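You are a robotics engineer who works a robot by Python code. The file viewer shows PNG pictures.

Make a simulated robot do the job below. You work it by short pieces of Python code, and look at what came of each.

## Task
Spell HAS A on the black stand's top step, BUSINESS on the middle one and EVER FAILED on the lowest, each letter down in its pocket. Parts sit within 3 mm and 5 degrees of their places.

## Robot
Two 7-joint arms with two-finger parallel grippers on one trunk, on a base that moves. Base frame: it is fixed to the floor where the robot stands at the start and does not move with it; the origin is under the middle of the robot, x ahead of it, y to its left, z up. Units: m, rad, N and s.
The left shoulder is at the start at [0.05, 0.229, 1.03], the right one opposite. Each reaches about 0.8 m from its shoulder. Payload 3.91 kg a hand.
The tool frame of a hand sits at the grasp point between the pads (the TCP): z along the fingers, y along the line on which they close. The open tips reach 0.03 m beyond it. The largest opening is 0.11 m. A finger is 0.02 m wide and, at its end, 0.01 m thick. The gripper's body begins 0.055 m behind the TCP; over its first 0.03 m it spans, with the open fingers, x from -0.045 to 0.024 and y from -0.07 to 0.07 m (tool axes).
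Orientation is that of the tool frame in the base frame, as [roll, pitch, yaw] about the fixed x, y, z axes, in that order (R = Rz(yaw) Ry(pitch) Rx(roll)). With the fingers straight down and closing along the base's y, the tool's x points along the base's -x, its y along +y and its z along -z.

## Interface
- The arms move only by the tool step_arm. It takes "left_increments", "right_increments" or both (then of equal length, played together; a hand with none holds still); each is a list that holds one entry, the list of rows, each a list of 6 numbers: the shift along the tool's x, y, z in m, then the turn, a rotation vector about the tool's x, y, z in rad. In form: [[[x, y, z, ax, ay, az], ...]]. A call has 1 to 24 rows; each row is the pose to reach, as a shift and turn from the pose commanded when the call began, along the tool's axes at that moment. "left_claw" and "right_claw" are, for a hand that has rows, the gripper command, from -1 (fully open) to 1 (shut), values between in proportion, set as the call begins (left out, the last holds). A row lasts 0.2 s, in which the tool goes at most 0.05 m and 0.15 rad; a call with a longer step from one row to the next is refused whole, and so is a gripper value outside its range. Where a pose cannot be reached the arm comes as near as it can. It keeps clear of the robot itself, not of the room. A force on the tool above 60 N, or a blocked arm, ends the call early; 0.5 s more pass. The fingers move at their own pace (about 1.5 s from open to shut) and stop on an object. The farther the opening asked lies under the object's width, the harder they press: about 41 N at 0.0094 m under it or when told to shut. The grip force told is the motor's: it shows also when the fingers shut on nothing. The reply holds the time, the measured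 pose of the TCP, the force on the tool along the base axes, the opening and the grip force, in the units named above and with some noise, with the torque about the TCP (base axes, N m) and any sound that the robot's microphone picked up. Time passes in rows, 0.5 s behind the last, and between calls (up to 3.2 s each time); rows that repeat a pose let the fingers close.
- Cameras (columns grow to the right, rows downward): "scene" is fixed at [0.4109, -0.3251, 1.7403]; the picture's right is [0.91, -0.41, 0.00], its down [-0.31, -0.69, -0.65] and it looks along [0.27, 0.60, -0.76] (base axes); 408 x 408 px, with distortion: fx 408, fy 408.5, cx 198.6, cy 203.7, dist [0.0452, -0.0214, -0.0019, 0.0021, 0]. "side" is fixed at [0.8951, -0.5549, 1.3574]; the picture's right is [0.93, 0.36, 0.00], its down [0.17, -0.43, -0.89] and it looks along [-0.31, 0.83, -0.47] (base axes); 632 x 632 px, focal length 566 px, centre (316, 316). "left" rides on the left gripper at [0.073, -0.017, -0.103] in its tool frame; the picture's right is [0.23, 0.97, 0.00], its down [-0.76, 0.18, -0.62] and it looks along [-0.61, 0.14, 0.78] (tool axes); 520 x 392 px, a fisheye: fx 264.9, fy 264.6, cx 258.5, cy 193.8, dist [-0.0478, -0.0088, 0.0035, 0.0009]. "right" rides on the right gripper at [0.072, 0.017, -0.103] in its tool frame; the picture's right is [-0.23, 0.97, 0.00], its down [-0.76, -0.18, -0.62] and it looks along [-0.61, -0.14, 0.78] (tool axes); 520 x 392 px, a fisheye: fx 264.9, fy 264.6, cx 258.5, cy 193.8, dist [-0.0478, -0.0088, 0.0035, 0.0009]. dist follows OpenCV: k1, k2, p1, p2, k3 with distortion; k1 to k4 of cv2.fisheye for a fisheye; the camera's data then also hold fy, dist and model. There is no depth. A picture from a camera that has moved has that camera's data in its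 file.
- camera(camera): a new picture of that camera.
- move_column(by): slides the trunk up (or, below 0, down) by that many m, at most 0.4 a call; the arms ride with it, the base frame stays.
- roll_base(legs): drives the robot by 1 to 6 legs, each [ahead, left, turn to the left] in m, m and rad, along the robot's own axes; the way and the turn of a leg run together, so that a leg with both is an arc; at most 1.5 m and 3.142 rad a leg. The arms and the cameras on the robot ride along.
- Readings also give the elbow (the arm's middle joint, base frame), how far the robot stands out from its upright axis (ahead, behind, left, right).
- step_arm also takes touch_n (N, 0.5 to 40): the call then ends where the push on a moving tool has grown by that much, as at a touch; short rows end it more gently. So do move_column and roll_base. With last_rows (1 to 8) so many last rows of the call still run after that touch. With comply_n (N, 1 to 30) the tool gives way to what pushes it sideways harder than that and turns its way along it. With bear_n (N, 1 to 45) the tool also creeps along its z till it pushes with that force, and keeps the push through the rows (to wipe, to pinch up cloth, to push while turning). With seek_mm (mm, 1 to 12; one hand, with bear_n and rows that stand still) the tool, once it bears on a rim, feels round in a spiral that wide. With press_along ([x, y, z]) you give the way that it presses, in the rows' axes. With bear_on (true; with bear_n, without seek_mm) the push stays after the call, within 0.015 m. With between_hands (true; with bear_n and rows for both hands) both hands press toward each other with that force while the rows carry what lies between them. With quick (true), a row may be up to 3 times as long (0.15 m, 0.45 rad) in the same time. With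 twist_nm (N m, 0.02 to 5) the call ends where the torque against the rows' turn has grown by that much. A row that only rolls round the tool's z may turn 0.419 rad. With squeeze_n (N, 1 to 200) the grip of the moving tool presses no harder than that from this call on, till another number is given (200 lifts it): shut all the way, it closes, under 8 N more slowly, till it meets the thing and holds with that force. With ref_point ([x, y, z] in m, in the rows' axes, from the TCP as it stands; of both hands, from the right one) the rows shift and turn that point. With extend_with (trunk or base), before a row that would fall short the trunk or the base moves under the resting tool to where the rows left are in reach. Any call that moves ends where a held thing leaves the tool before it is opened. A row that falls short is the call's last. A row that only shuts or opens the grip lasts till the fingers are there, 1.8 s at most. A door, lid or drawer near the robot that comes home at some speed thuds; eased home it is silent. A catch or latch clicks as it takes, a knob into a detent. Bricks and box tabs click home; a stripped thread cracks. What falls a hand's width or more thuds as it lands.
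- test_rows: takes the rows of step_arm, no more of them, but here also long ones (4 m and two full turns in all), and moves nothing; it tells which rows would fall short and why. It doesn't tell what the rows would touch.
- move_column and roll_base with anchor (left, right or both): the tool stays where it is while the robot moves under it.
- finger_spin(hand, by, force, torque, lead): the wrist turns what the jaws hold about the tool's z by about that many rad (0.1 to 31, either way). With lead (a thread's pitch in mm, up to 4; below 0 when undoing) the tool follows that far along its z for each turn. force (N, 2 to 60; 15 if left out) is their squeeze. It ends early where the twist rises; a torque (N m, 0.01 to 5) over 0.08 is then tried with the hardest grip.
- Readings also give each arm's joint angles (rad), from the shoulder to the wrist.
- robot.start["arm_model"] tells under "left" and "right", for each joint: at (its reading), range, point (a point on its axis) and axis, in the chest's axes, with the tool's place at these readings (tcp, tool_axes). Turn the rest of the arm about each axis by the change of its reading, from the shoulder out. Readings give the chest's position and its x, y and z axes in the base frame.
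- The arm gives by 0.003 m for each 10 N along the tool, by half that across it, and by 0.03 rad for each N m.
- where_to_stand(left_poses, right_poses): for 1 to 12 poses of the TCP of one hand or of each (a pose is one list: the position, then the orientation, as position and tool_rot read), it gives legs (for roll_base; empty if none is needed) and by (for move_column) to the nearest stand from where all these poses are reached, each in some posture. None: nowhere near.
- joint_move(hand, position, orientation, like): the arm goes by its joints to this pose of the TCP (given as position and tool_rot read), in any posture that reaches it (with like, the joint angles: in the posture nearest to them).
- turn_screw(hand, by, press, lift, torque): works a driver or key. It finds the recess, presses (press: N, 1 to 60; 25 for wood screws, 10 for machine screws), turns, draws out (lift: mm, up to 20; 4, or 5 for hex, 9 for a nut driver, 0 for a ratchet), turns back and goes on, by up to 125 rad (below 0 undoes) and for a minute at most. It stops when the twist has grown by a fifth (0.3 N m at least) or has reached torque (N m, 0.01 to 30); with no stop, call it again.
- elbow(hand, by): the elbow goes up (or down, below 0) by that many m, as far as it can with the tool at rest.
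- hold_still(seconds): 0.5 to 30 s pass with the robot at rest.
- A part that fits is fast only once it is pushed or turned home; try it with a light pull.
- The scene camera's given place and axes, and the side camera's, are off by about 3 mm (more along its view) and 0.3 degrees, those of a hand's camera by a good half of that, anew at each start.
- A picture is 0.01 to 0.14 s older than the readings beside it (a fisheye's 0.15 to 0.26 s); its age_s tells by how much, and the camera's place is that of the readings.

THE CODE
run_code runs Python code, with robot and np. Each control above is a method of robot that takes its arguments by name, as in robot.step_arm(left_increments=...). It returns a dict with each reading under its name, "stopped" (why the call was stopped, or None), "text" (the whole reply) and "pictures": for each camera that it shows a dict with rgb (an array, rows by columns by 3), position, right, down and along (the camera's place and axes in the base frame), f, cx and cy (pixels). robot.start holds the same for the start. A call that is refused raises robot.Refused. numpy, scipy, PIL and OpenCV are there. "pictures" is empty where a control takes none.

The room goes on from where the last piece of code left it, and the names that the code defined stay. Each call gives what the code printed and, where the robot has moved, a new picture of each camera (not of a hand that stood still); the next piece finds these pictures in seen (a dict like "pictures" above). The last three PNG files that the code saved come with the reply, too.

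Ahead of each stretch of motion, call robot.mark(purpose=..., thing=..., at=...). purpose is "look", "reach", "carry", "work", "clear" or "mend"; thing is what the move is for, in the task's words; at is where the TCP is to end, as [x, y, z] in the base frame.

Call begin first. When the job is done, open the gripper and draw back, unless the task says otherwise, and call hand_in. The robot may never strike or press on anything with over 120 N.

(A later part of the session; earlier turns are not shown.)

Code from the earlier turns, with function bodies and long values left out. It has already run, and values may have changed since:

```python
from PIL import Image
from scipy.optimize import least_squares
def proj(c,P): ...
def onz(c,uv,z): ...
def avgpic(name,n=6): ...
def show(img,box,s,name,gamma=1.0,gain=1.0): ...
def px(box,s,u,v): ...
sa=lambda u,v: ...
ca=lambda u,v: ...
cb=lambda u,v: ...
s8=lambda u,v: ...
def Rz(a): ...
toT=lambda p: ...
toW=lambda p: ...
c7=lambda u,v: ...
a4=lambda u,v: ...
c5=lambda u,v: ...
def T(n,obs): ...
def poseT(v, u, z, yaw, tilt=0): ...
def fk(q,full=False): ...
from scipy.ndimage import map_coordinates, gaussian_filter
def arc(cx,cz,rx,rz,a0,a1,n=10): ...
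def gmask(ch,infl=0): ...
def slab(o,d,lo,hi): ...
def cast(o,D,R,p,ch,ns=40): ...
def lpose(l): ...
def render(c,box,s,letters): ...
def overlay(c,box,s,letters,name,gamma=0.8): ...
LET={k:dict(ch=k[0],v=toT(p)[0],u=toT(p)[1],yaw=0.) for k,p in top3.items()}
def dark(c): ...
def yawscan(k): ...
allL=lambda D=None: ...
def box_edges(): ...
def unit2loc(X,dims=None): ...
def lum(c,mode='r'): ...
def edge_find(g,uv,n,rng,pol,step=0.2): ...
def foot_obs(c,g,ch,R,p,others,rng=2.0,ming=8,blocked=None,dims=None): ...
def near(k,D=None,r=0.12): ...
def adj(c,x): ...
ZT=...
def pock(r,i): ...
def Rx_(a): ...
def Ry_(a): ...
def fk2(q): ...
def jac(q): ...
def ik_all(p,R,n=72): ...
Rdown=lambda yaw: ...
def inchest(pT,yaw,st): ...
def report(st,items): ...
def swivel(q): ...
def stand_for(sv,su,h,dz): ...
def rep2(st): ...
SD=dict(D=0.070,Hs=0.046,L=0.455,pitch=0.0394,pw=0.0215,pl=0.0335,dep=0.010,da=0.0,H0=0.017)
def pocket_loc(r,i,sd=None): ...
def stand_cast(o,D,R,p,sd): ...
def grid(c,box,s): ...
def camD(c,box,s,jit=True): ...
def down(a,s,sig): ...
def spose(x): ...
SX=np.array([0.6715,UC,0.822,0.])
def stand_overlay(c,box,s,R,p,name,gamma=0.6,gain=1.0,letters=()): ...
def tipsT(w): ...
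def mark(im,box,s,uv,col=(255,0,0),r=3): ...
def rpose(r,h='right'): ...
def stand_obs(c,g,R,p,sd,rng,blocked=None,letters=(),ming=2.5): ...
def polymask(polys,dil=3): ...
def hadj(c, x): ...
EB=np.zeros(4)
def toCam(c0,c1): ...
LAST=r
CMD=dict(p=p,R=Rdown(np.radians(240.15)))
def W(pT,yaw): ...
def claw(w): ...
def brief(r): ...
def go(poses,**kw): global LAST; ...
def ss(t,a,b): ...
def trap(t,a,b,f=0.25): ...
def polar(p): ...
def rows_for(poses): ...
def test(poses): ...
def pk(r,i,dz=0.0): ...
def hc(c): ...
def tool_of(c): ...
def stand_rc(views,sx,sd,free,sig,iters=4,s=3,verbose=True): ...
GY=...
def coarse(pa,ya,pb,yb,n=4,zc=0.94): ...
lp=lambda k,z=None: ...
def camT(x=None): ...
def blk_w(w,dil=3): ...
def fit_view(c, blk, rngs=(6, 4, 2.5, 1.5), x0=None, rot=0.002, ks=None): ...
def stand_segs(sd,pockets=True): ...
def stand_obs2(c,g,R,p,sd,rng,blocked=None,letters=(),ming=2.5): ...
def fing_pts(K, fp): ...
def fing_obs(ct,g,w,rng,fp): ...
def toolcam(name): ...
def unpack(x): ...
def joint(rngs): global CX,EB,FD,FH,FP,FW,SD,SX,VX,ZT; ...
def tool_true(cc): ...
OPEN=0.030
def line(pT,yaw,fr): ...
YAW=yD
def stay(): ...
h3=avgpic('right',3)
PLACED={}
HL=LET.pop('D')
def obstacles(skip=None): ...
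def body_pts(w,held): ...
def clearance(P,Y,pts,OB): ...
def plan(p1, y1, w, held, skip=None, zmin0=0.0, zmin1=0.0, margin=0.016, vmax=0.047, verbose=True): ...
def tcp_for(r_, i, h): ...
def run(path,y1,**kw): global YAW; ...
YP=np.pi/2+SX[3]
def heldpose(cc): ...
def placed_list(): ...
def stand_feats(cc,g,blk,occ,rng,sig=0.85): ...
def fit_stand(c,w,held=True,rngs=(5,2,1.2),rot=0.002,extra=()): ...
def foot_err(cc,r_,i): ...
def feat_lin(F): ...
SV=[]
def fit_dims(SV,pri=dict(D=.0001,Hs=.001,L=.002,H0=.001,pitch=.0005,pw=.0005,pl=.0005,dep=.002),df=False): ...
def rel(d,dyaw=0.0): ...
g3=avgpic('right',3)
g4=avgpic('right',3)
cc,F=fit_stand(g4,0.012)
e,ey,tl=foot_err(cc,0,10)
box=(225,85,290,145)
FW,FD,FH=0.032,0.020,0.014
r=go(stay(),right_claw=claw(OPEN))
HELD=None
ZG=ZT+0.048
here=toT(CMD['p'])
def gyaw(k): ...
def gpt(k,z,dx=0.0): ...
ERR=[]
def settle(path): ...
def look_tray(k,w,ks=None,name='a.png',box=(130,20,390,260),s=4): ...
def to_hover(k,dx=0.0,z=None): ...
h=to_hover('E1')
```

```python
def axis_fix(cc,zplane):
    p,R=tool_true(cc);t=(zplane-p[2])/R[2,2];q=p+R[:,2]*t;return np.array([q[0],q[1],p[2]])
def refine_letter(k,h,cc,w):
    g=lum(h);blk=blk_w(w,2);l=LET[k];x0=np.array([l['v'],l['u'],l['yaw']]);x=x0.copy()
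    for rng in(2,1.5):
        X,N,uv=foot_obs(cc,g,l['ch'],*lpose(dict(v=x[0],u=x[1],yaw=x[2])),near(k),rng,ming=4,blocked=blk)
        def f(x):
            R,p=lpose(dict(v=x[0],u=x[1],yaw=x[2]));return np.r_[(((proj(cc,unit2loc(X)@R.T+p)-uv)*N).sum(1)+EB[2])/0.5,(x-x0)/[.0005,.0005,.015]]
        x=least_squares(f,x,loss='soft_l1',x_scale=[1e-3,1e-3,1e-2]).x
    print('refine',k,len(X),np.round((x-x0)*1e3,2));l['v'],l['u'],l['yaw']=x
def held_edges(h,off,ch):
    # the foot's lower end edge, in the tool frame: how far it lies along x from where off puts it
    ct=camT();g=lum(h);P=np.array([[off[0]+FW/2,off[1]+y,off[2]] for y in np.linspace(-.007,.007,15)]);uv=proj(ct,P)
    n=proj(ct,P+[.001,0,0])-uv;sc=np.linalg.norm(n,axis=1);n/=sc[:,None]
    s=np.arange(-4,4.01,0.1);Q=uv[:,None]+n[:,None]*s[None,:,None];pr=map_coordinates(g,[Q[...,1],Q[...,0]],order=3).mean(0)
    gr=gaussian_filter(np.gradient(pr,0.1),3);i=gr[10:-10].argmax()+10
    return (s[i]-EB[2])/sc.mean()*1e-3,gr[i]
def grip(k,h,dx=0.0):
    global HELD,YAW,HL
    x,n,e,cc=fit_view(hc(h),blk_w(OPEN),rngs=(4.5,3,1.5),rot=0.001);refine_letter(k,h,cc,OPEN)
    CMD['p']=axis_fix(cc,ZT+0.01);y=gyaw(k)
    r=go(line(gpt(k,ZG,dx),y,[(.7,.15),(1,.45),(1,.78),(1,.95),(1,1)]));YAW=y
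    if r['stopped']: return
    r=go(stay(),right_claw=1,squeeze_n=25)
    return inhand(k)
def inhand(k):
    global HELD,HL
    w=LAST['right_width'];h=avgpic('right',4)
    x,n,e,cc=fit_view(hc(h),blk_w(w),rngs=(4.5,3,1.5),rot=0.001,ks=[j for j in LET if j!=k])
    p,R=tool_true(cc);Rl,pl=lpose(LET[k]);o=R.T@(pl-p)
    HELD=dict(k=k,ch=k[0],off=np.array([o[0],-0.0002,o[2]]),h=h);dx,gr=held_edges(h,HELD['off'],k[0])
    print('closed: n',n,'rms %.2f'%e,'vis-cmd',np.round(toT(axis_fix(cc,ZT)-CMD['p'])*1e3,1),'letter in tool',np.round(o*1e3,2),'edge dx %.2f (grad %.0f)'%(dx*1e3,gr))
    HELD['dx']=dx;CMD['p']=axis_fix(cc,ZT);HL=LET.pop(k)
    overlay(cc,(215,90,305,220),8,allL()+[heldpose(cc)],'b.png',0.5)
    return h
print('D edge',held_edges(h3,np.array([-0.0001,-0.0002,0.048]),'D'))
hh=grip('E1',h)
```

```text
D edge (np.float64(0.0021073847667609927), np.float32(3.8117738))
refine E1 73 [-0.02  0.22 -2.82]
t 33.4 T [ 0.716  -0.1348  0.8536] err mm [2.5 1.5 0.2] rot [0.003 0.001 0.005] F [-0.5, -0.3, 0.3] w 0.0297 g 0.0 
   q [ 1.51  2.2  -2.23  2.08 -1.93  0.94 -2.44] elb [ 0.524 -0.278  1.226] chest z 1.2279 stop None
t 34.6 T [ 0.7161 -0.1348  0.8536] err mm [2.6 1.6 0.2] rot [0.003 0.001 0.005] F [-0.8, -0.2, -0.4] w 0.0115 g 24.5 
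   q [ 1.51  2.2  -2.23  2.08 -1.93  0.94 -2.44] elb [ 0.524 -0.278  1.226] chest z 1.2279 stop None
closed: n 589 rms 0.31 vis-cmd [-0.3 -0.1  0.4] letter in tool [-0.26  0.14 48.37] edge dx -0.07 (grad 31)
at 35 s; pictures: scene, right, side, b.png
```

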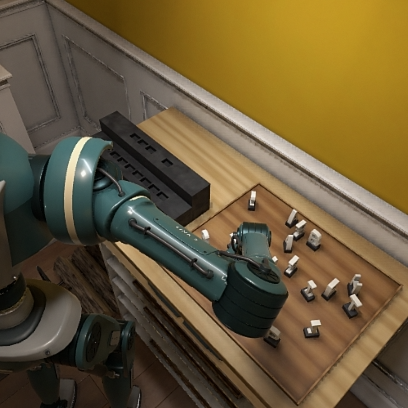

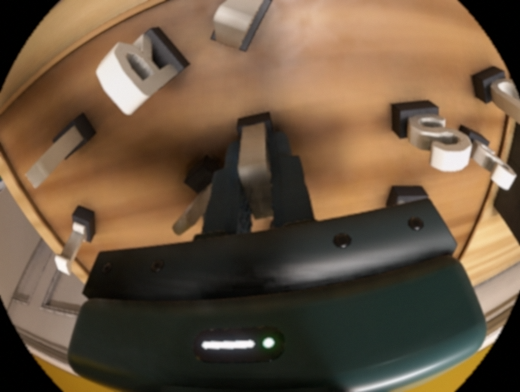

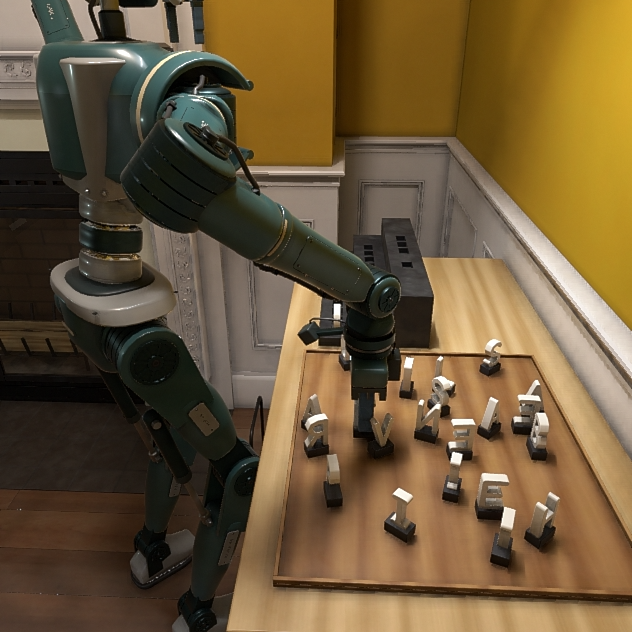

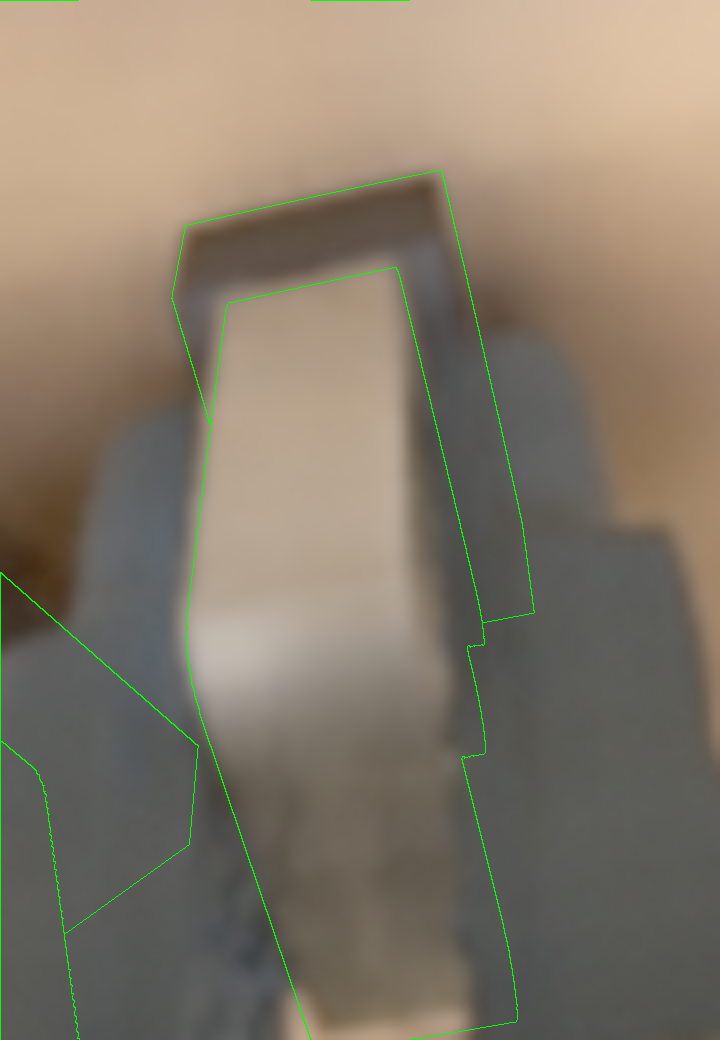

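```python
def look_pocket(ri,name='a.png'):
    g=avgpic('right',3);cc,F=fit_stand(g,0.012);e,ey,tl=foot_err(cc,*ri);print('foot off pocket mm',np.round(e*1e3,2),'yaw %.4f'%ey,'tilt',np.round(tl,4))
    if name:
        box=(170,0,400,200);im=stand_overlay(cc,box,4,*spose(SX),None,0.5,letters=[heldpose(cc)]);mark(im,box,4,F[:,5:7],r=2)
        im2=stand_overlay(cc,(230,90,285,140),16,*spose(SX),None,0.7,2.5,letters=[heldpose(cc)]);Image.fromarray(np.hstack([im,im2])).save(name)
    return cc,e,ey
def carry(ri,h=0.006):
    p0=toT(CMD['p']);p1=tcp_for(*ri,h)+[0,0.0005,0]
    path=plan(p1,YP,0.012,True,zmin0=ZG+0.012,zmin1=p1[2]+0.012)
    robot.mark(purpose='carry',thing='letter '+HELD['ch'],at=list(toW(tcp_for(*ri,-0.011))))
    r=run(settle(path),YP)
    if r is None or r['stopped']: return None
    cc,e,ey=look_pocket(ri);ERR.append((p1-p0,e-[0,0.0005,h]));return cc,e,ey
def insert(ri,e,ey,bias=(0,0)):
    h=e[2];d=-e[:2]+bias;ey=ey if abs(ey)>0.004 else 0.0
    zs=[h-0.001,h*0.6,h*0.25,-0.001,-0.004,-0.007,-0.0095,-0.011,-0.0125,-0.014]
    poses=[rel([d[0],d[1],z-h],-ey) for z in zs];r=go(poses,touch_n=4)
    cc,e2,ey2=look_pocket(ri,'b.png');CMD['R']=poses[-1][1];CMD['p']=axis_fix(cc,pk(*ri)[2]-0.01)
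    return r,e2
def release(ri):
    global HELD
    robot.mark(purpose='clear',thing='letter '+HELD['ch'],at=list(CMD['p']))
    r=go(stay(),right_claw=claw(OPEN));PLACED[ri]=HELD['k'];HELD=None
cc,e,ey=carry((0,9))
```

```text
plan rows 19 cruise 0.941 turn -90 min clear 0.006 min r 0.245
t 38.7 T [0.6705 0.1945 0.8714] err mm [ 1.6  0.7 -1.4] rot [-0.004 -0.002  0.003] F [0.0, -0.1, 0.3] w 0.0114 g 24.2 
   q [ 1.42  1.04 -2.06  2.22 -2.04  1.15  0.46] elb [ 0.777 -0.053  1.193] chest z 1.2299 stop None
stand fit: n 50 walls 12 rms wall 0.49 edge 0.36 x [-0.7 -1.3  1.8 -1.9 -2.2  0.2]
foot off pocket mm [1.13 2.94 6.33] yaw 0.0040 tilt [-0.0035  0.0044]
at 39 s; pictures: scene, right, side, a.png
```

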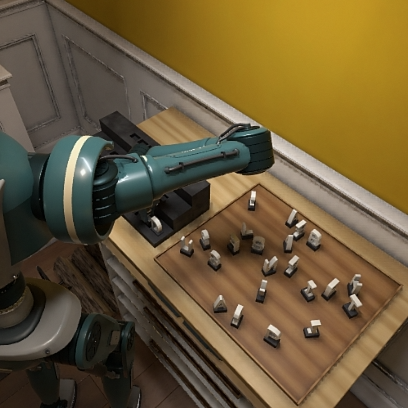

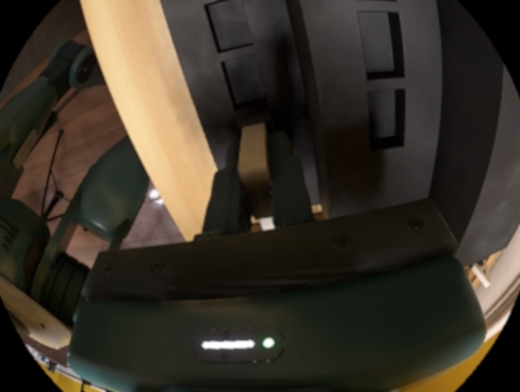

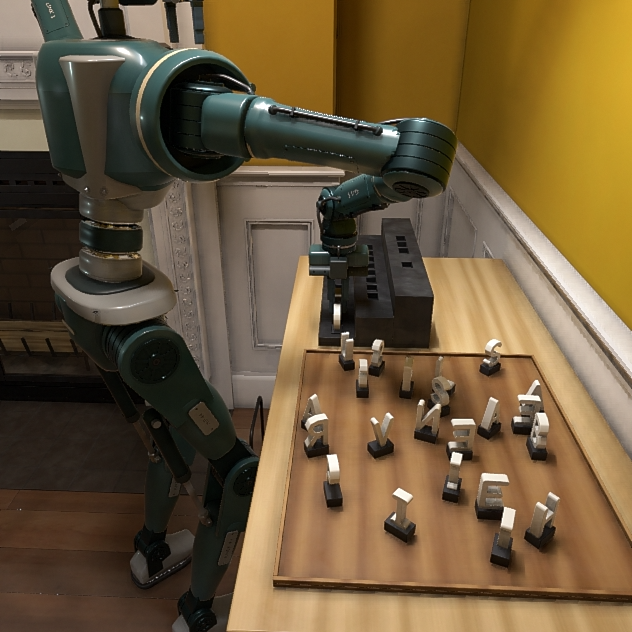

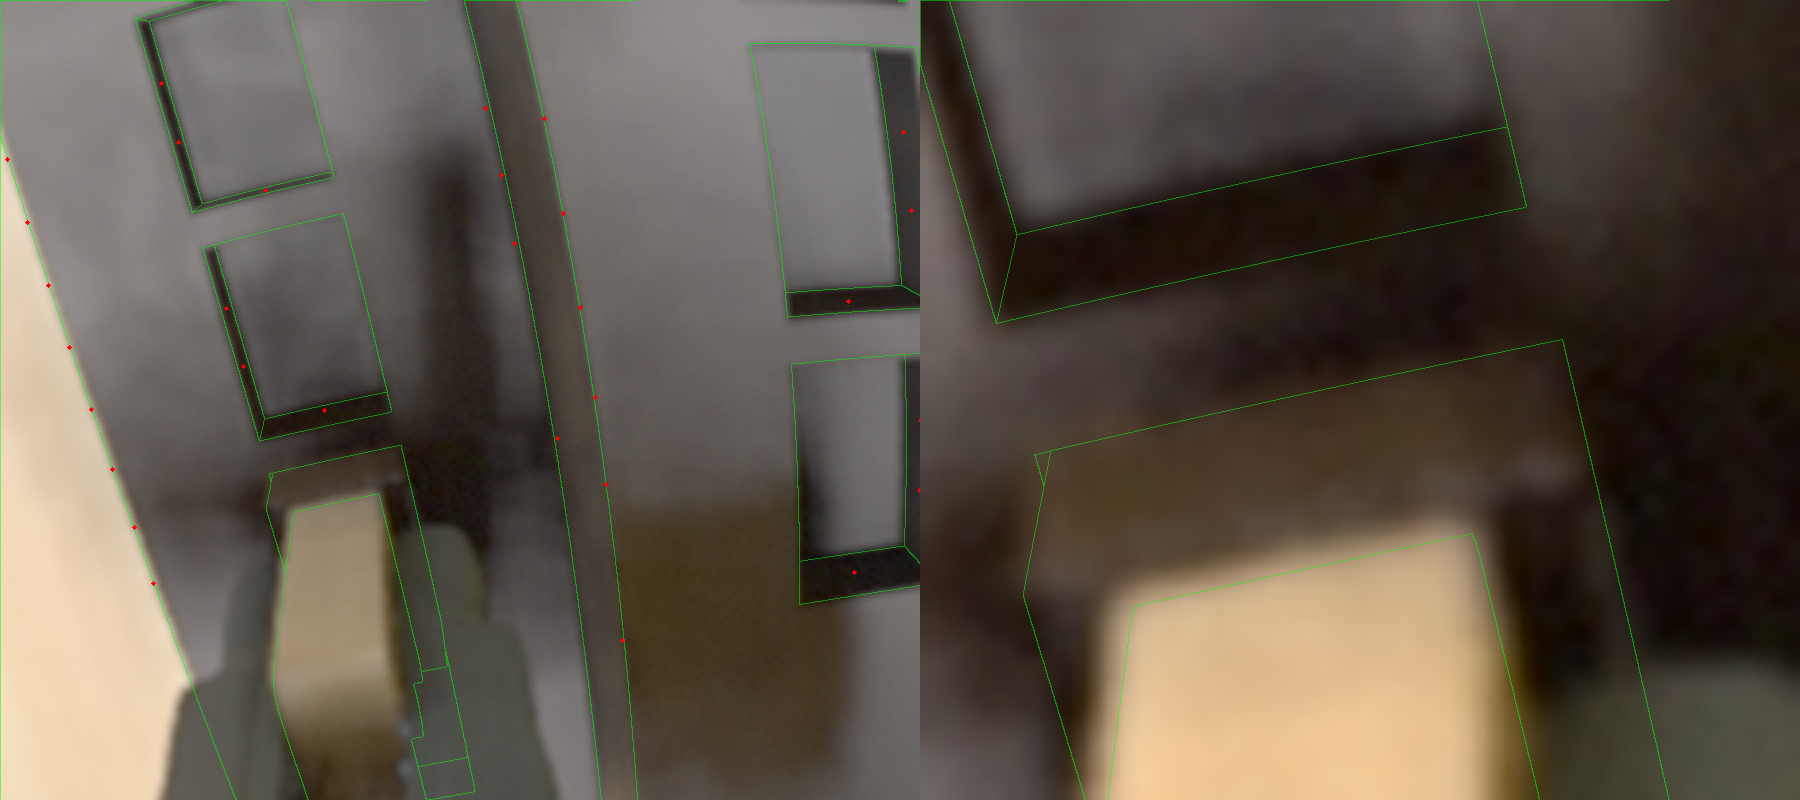

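```python
g=avgpic('right',4);cc,F=fit_stand(g,0.012)
def wall_edges(cc,g,r_,i,side):
    R,p=spose(SX);C=pocket_loc(r_,i);w,l=SD['pw']/2,SD['pl']/2;zs=np.linspace(0.005,-0.018,116)
    T_=np.linspace(-.5,.5,15)
    base=[C+([side[0]*w,t*l,0] if side[0] else [t*w,side[1]*l,0]) for t in T_]
    uv=np.array([proj(cc,(np.array(base)+[0,0,z])@R.T+p) for z in zs]);pr=map_coordinates(lum(g,'m'),[uv[...,1],uv[...,0]],order=3).mean(1)
    gr=gaussian_filter(np.gradient(pr),1.5);print((r_,i),side,'rim %.2f floor %.2f'%(zs[gr.argmin()]*1e3,zs[gr.argmax()]*1e3),'px/mm %.2f'%(np.linalg.norm(uv[0,7]-uv[-1,7])/23))
for a in [(1,7,(1,0)),(1,6,(1,0)),(1,7,(0,-1)),(1,6,(0,-1)),(0,8,(0,-1)),(0,8,(-1,0))]: wall_edges(cc,g,*a)
SV.append((cc,F,feat_lin(F)))
for c in (g3,g4):
    cc_,F_=fit_stand(c,0.012);SV.append((cc_,F_,feat_lin(F_)))
fit_dims(SV[2:]);
```

```text
stand fit: n 50 walls 12 rms wall 0.48 edge 0.36 x [-0.7 -1.3  1.8 -1.8 -2.2  0.3]
(1, 7) (1, 0) rim -0.40 floor -12.40 px/mm 1.09
(1, 6) (1, 0) rim -0.40 floor -12.40 px/mm 0.98
(1, 7) (0, -1) rim 0.60 floor -11.80 px/mm 1.10
(1, 6) (0, -1) rim 1.40 floor -11.60 px/mm 0.96
(0, 8) (0, -1) rim 1.60 floor -13.00 px/mm 0.48
(0, 8) (-1, 0) rim 0.40 floor -12.60 px/mm 0.41
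stand fit: n 49 walls 8 rms wall 0.47 edge 0.41 x [-1.7 -0.4 -1.7  0.7 -2.  -2.6]
stand fit: n 41 walls 8 rms wall 0.53 edge 0.42 x [-0.3  0.2 -1.2  0.8 -1.4 -0.5]
{'D': (np.float64(70.0), np.float64(0.1)), 'Hs': (np.float64(45.25), np.float64(0.1)), 'L': (np.float64(450.6), np.float64(1.05)), 'H0': (np.float64(18.21), np.float64(1.0)), 'pitch': (np.float64(39.25), np.float64(0.13)), 'pw': (np.float64(21.54), np.float64(0.13)), 'pl': (np.float64(33.12), np.float64(0.49)), 'dep': (np.float64(13.51), np.float64(0.32))} [-0. -0. -0.] 54.60656243820047 169
[[-0.3  0.2 -0.  -3.  -2.3  0.5]
 [-0.1 -0.  -0.1 -3.8 -1.9  1.1]
 [-0.1  0.1 -0.2 -5.1 -1.9  1.5]]
at 39 s; pictures: none, as the robot has not moved
```

```python
SD.update(dep=0.0123,pw=0.0215,pl=0.0334,Hs=0.0451)
def insert(ri,e,ey,bias=(0,0)):
    h=e[2];d=-e[:2]+bias;ey=ey if abs(ey)>0.005 else 0.0
    zs=[h-0.001,h*0.6,h*0.25,-0.001,-0.004,-0.007,-0.0095,-0.0112,-0.0126,-0.014,-0.0152]
    poses=[rel([d[0],d[1],z-h],-ey) for z in zs];r=go(poses,touch_n=4)
    cc,e2,ey2=look_pocket(ri,'b.png');CMD['R']=poses[-1][1];CMD['p']=axis_fix(cc,pk(*ri)[2]-0.01)
    return r,e2
cc,e,ey=look_pocket((0,9),None)
r,e2=insert((0,9),e,ey)
```

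```text
stand fit: n 50 walls 12 rms wall 0.29 edge 0.44 x [-0.8 -1.2  1.8 -2.6 -2.3  1.5]
foot off pocket mm [1.19 2.93 6.46] yaw 0.0053 tilt [-0.0036  0.0051]
t 41.0 T [0.6697 0.1915 0.8569] err mm [  0.8  -2.3 -15.9] rot [-0.003 -0.003 -0.005] F [-0.3, -0.2, 1.9] w 0.0114 g 24.5 
   q [ 1.38  1.04 -2.06  2.2  -2.08  1.12  0.47] elb [ 0.775 -0.051  1.189] chest z 1.2298 stop stopped in row 9 (right hand): the force on the tool changed by as much as was asked; the commanded pose now lies on the row's line, as far along as the tool got
stand fit: n 47 walls 11 rms wall 0.29 edge 0.46 x [ 1.   0.  -1.2 -0.2  0.2  1.3]
foot off pocket mm [ -0.18  -0.5  -10.69] yaw -0.0050 tilt [-0.0032  0.0033]
at 41 s; pictures: scene, right, side, b.png
```

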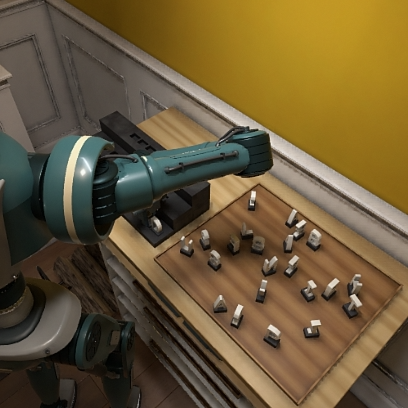

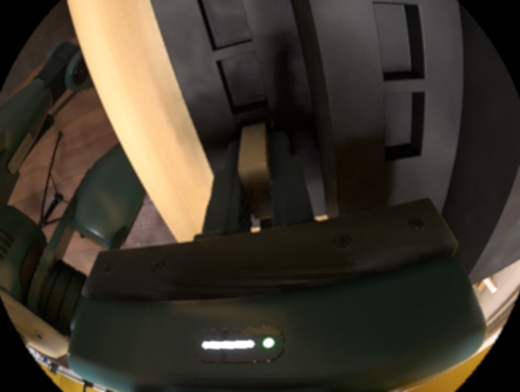

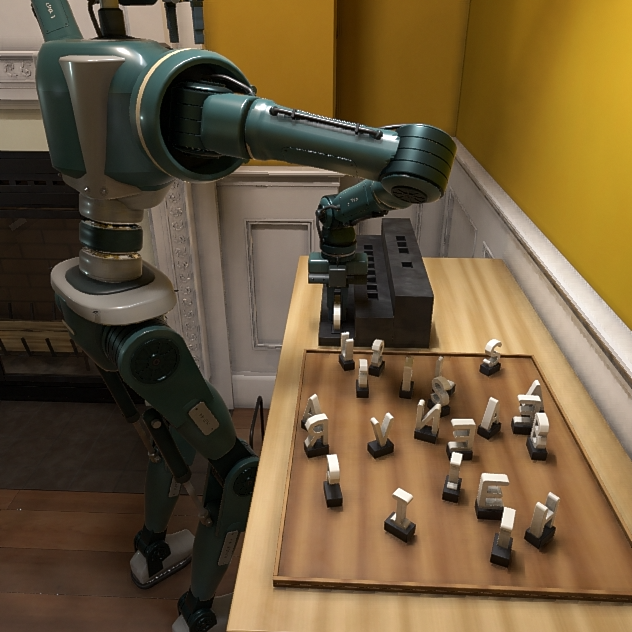

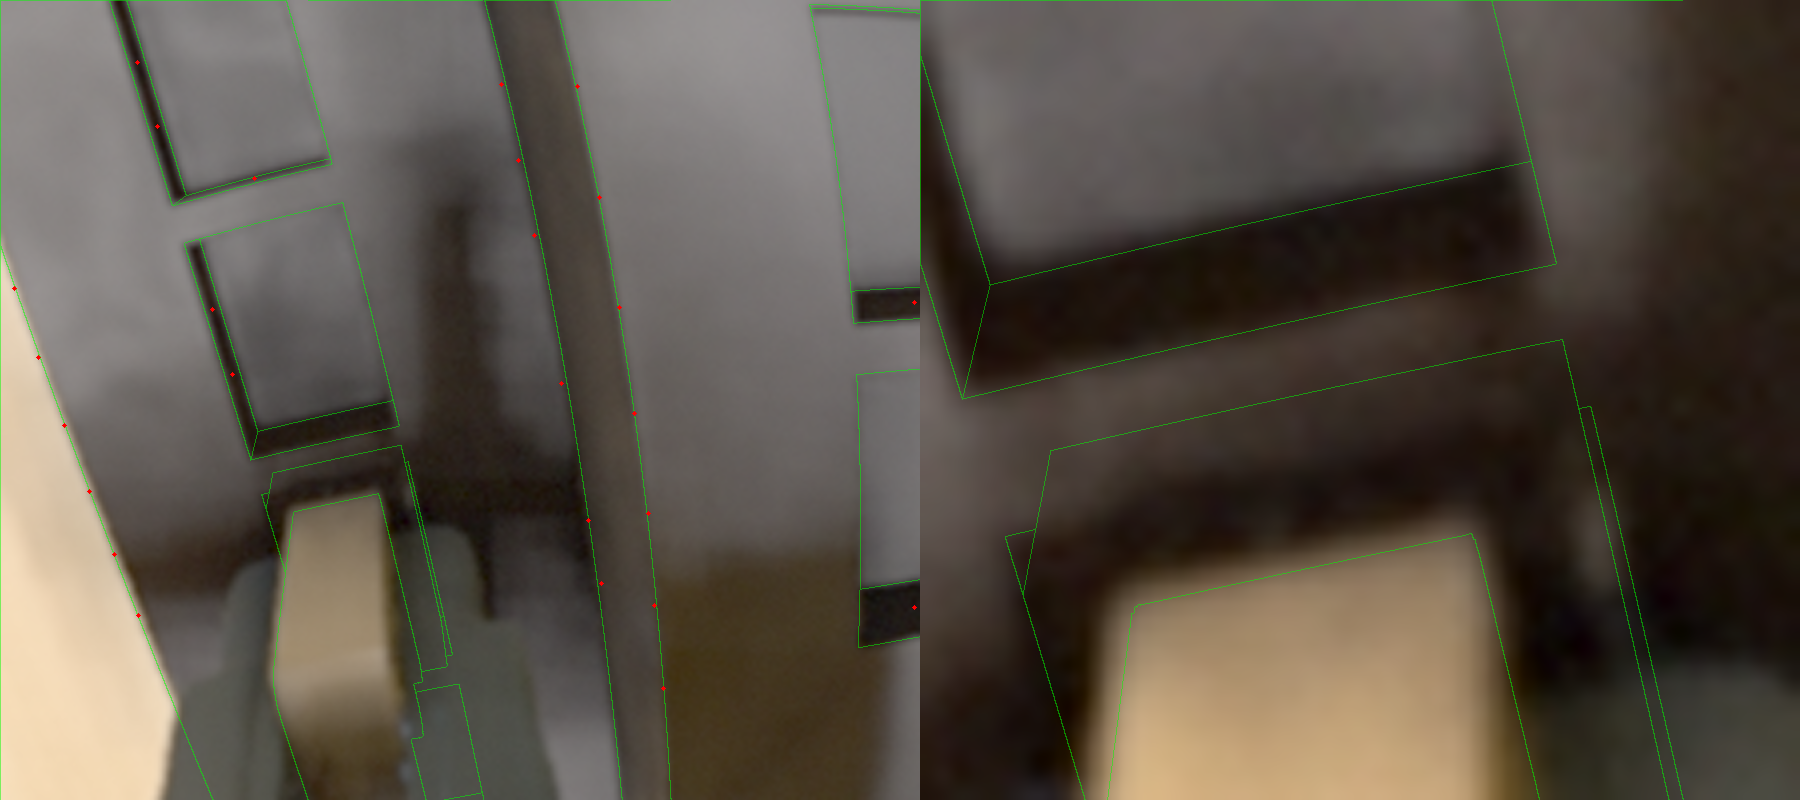

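```python
def insert(ri,e,ey,bias=(0,0)):
    h=e[2];d=-e[:2]*0.92+bias;ey=ey*0.6 if abs(ey)>0.008 else 0.0
    zs=[h-0.001,h*0.6,h*0.25,-0.001,-0.004,-0.007,-0.0093,-0.0108,-0.0122,-0.0136,-0.015]
    poses=[rel([d[0],d[1],z-h],-ey) for z in zs];r=go(poses,touch_n=4)
    cc,e2,ey2=look_pocket(ri,'b.png');CMD['R']=poses[-1][1];CMD['p']=axis_fix(cc,pk(*ri)[2]-0.01)
    return r,e2
release((0,9))
h=to_hover('L',0.007)
```

```text
t 41.5 T [0.6697 0.1915 0.8569] err mm [ 0.9 -1.3  0.7] rot [-0.003 -0.003  0.   ] F [-0.4, 0.2, 0.8] w 0.0296 g 0.1 
   q [ 1.38  1.04 -2.06  2.2  -2.08  1.12  0.48] elb [ 0.775 -0.051  1.189] chest z 1.2299 stop None
plan rows 15 cruise 0.962 turn 59 min clear 0.005 min r 0.253
t 44.8 T [ 0.8444 -0.019   0.906 ] err mm [ 2.2  0.2 -0.4] rot [-0.003  0.     0.001] F [-0.2, 0.3, 0.1] w 0.0296 g 0.0 
   q [ 1.51  1.73 -1.95  1.88 -1.7   1.15 -1.69] elb [ 0.661 -0.221  1.222] chest z 1.2278 stop None
tray fit n 643 rms 0.36 x [-1.1 -1.6  0.6 -4.3 -0.8 -1.8] vis-cmd mm [-0.2 -0.9  2.5] letter in tool [ -6.5   1.4 103.5]
at 45 s; pictures: scene, right, side, a.png
```

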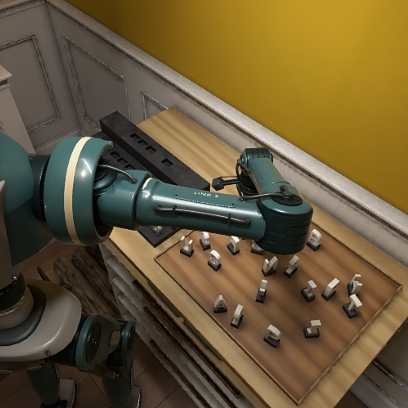

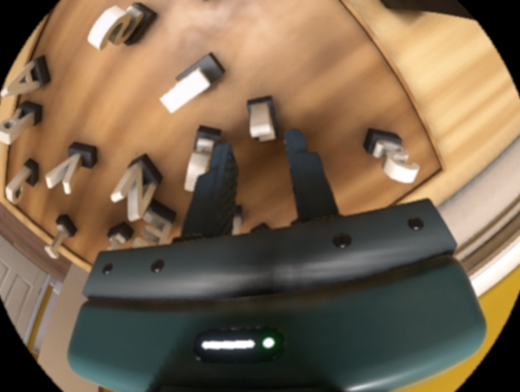

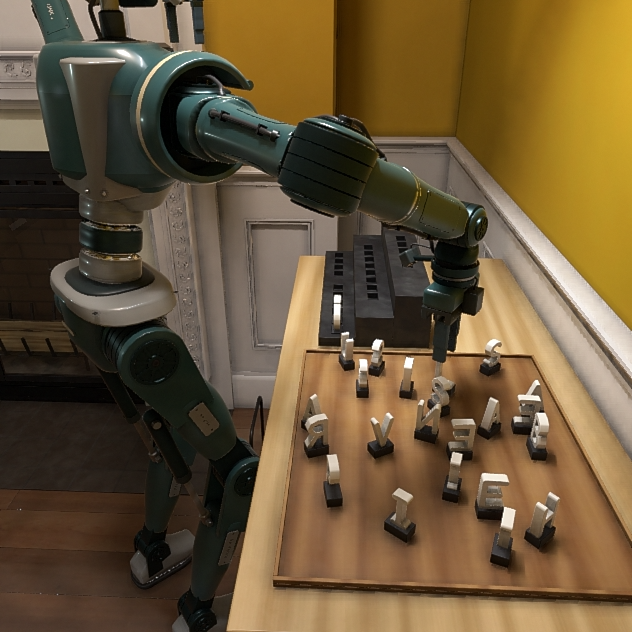

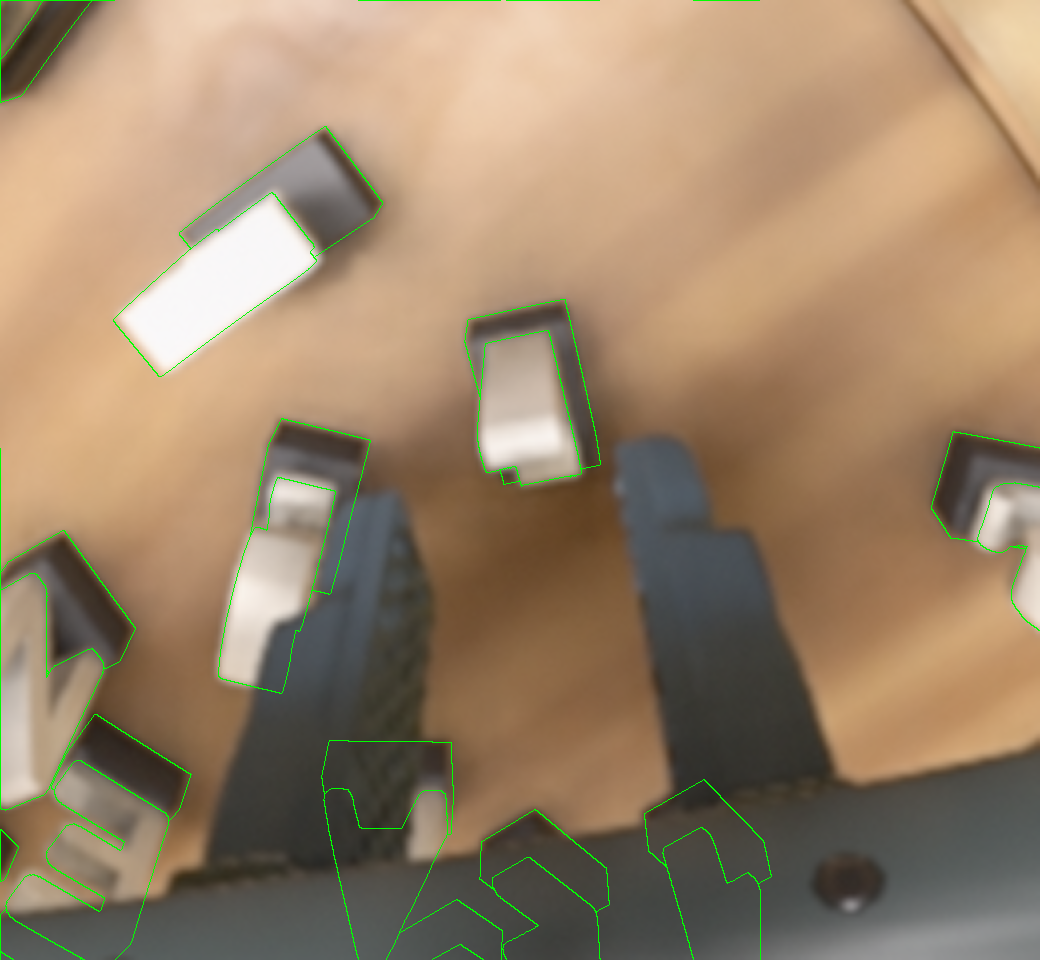

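```python
hh=grip('L',h,0.007)
if LAST['right_width']>0.0095 and abs(HELD['dx'])<0.003: cc,e,ey=carry((0,8))
```

```text
refine L 69 [0.38 0.09 3.06]
t 46.3 T [ 0.844  -0.0184  0.8518] err mm [ 1.5  0.6 -1.6] rot [-0.003  0.    -0.002] F [0.4, -0.2, -0.6] w 0.0296 g 0.0 
   q [ 1.41  1.62 -2.04  1.78 -1.71  0.96 -1.66] elb [ 0.689 -0.201  1.219] chest z 1.2278 stop None
t 47.5 T [ 0.844 -0.018  0.852] err mm [ 1.4  1.1 -1.4] rot [-0.002 -0.     0.002] F [0.2, 0.6, 0.1] w 0.0117 g 26.0 
   q [ 1.41  1.62 -2.04  1.78 -1.72  0.96 -1.66] elb [ 0.689 -0.201  1.219] chest z 1.2278 stop None
closed: n 525 rms 0.36 vis-cmd [-0.3  0.6 -1.7] letter in tool [-7.52 -0.35 46.33] edge dx -0.21 (grad 32)
plan rows 16 cruise 0.979 turn -59 min clear 0.006 min r 0.278
t 51.1 T [0.6697 0.2398 0.8706] err mm [ 0.8 -0.3 -0.2] rot [-0.001  0.002  0.008] F [-0.1, 0.0, 1.1] w 0.0116 g 25.8 
   q [ 1.36  0.91 -1.95  2.11 -1.99  1.18  0.47] elb [ 0.78  -0.01   1.179] chest z 1.2329 stop None
stand fit: n 56 walls 13 rms wall 0.25 edge 0.47 x [ 0.1 -0.9 -0.2 -2.   0.4  2.7]
foot off pocket mm [0.83 1.52 6.21] yaw 0.0084 tilt [0.0027 0.0015]
at 51 s; pictures: scene, right, side, b.png, a.png
```

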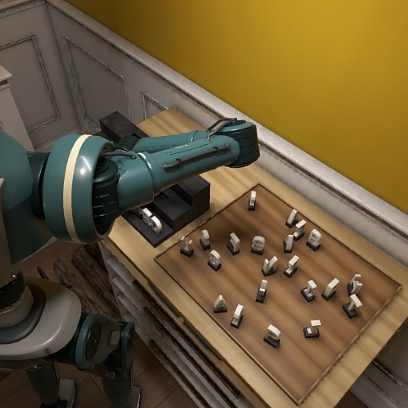

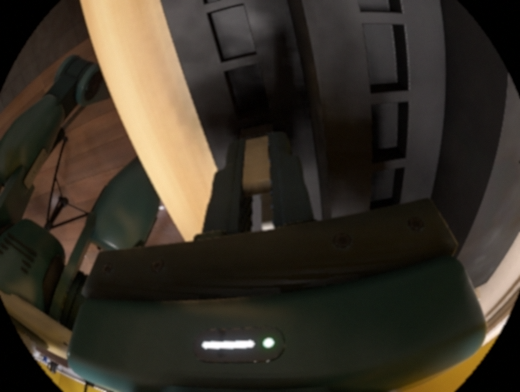

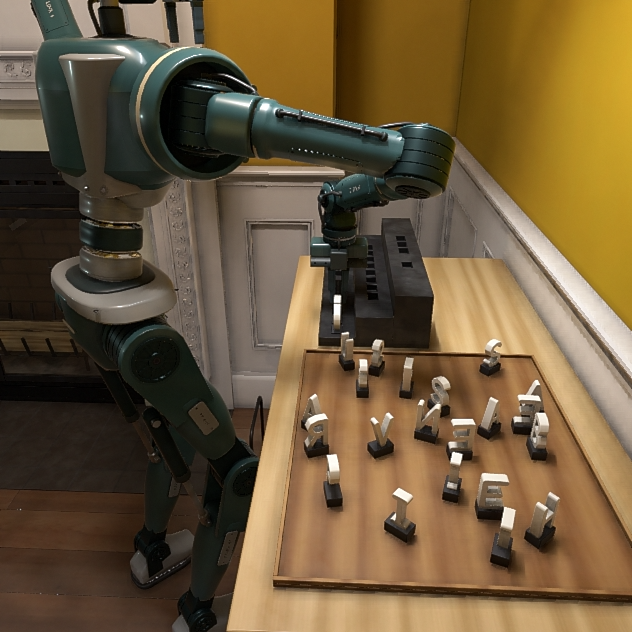

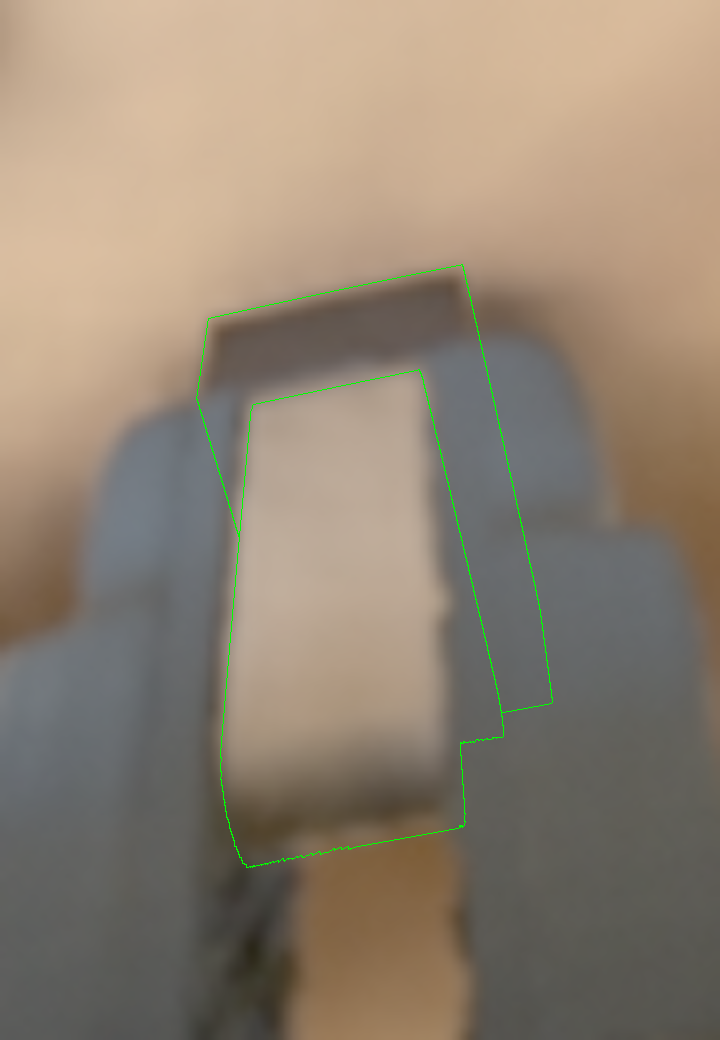

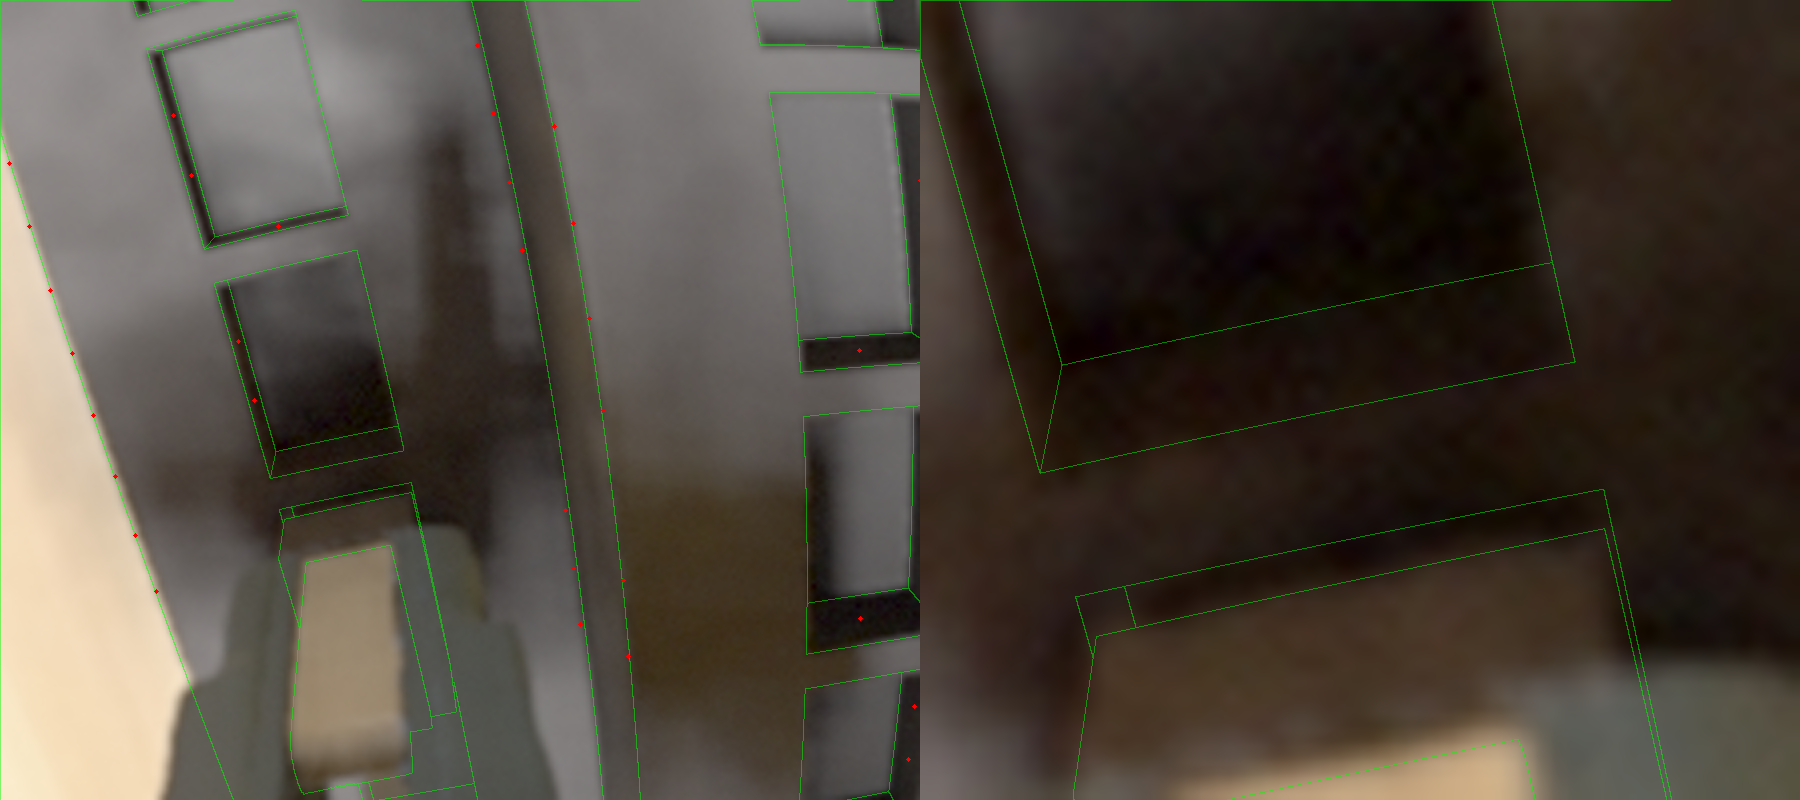

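```python
def seated(e2): return e2[2]<-0.0095
r,e2=insert((0,8),e,ey)
if seated(e2):
    release((0,8));GY['I2']=142.8;h=to_hover('I2')
```

```text
t 53.4 T [0.6681 0.2382 0.8556] err mm [ -0.8  -1.9 -15.2] rot [ 0.002  0.004 -0.002] F [0.0, 0.3, 0.2] w 0.0116 g 25.2 
   q [ 1.32  0.9  -1.96  2.09 -2.03  1.16  0.48] elb [ 0.781 -0.01   1.172] chest z 1.2328 stop stopped in row 9 (right hand): the force on the tool changed by as much as was asked; the commanded pose now lies on the row's line, as far along as the tool got
stand fit: n 42 walls 11 rms wall 0.27 edge 0.59 x [-0.5 -1.1 -0.9  0.5 -0.5  1.6]
foot off pocket mm [ -0.29   0.02 -10.44] yaw 0.0014 tilt [ 0.0004 -0.0001]
t 54.0 T [0.6681 0.2382 0.8555] err mm [-0.4 -1.4  1.1] rot [0.002 0.004 0.003] F [0.4, -0.1, -0.3] w 0.0301 g 0.1 
   q [ 1.32  0.9  -1.96  2.09 -2.03  1.16  0.48] elb [ 0.781 -0.01   1.172] chest z 1.2329 stop None
plan rows 19 cruise 0.926 turn 53 min clear 0.0049 min r 0.243
t 58.3 T [ 0.7545 -0.3174  0.9066] err mm [ 2.8 -0.6  0.2] rot [ 0.002 -0.002  0.002] F [1.4, -0.6, 0.4] w 0.0301 g 0.1 
   q [ 1.48  2.32 -2.01  1.56 -1.5   1.06 -2.56] elb [ 0.49  -0.282  1.24 ] chest z 1.233 stop None
tray fit n 483 rms 0.41 x [-3.2 -1.5  0.6  0.9 -8.4 -2.5] vis-cmd mm [-1.7 -0.9  1.7] letter in tool [ -0.1   0.9 102.7]
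at 58 s; pictures: scene, right, side, b.png, a.png
```

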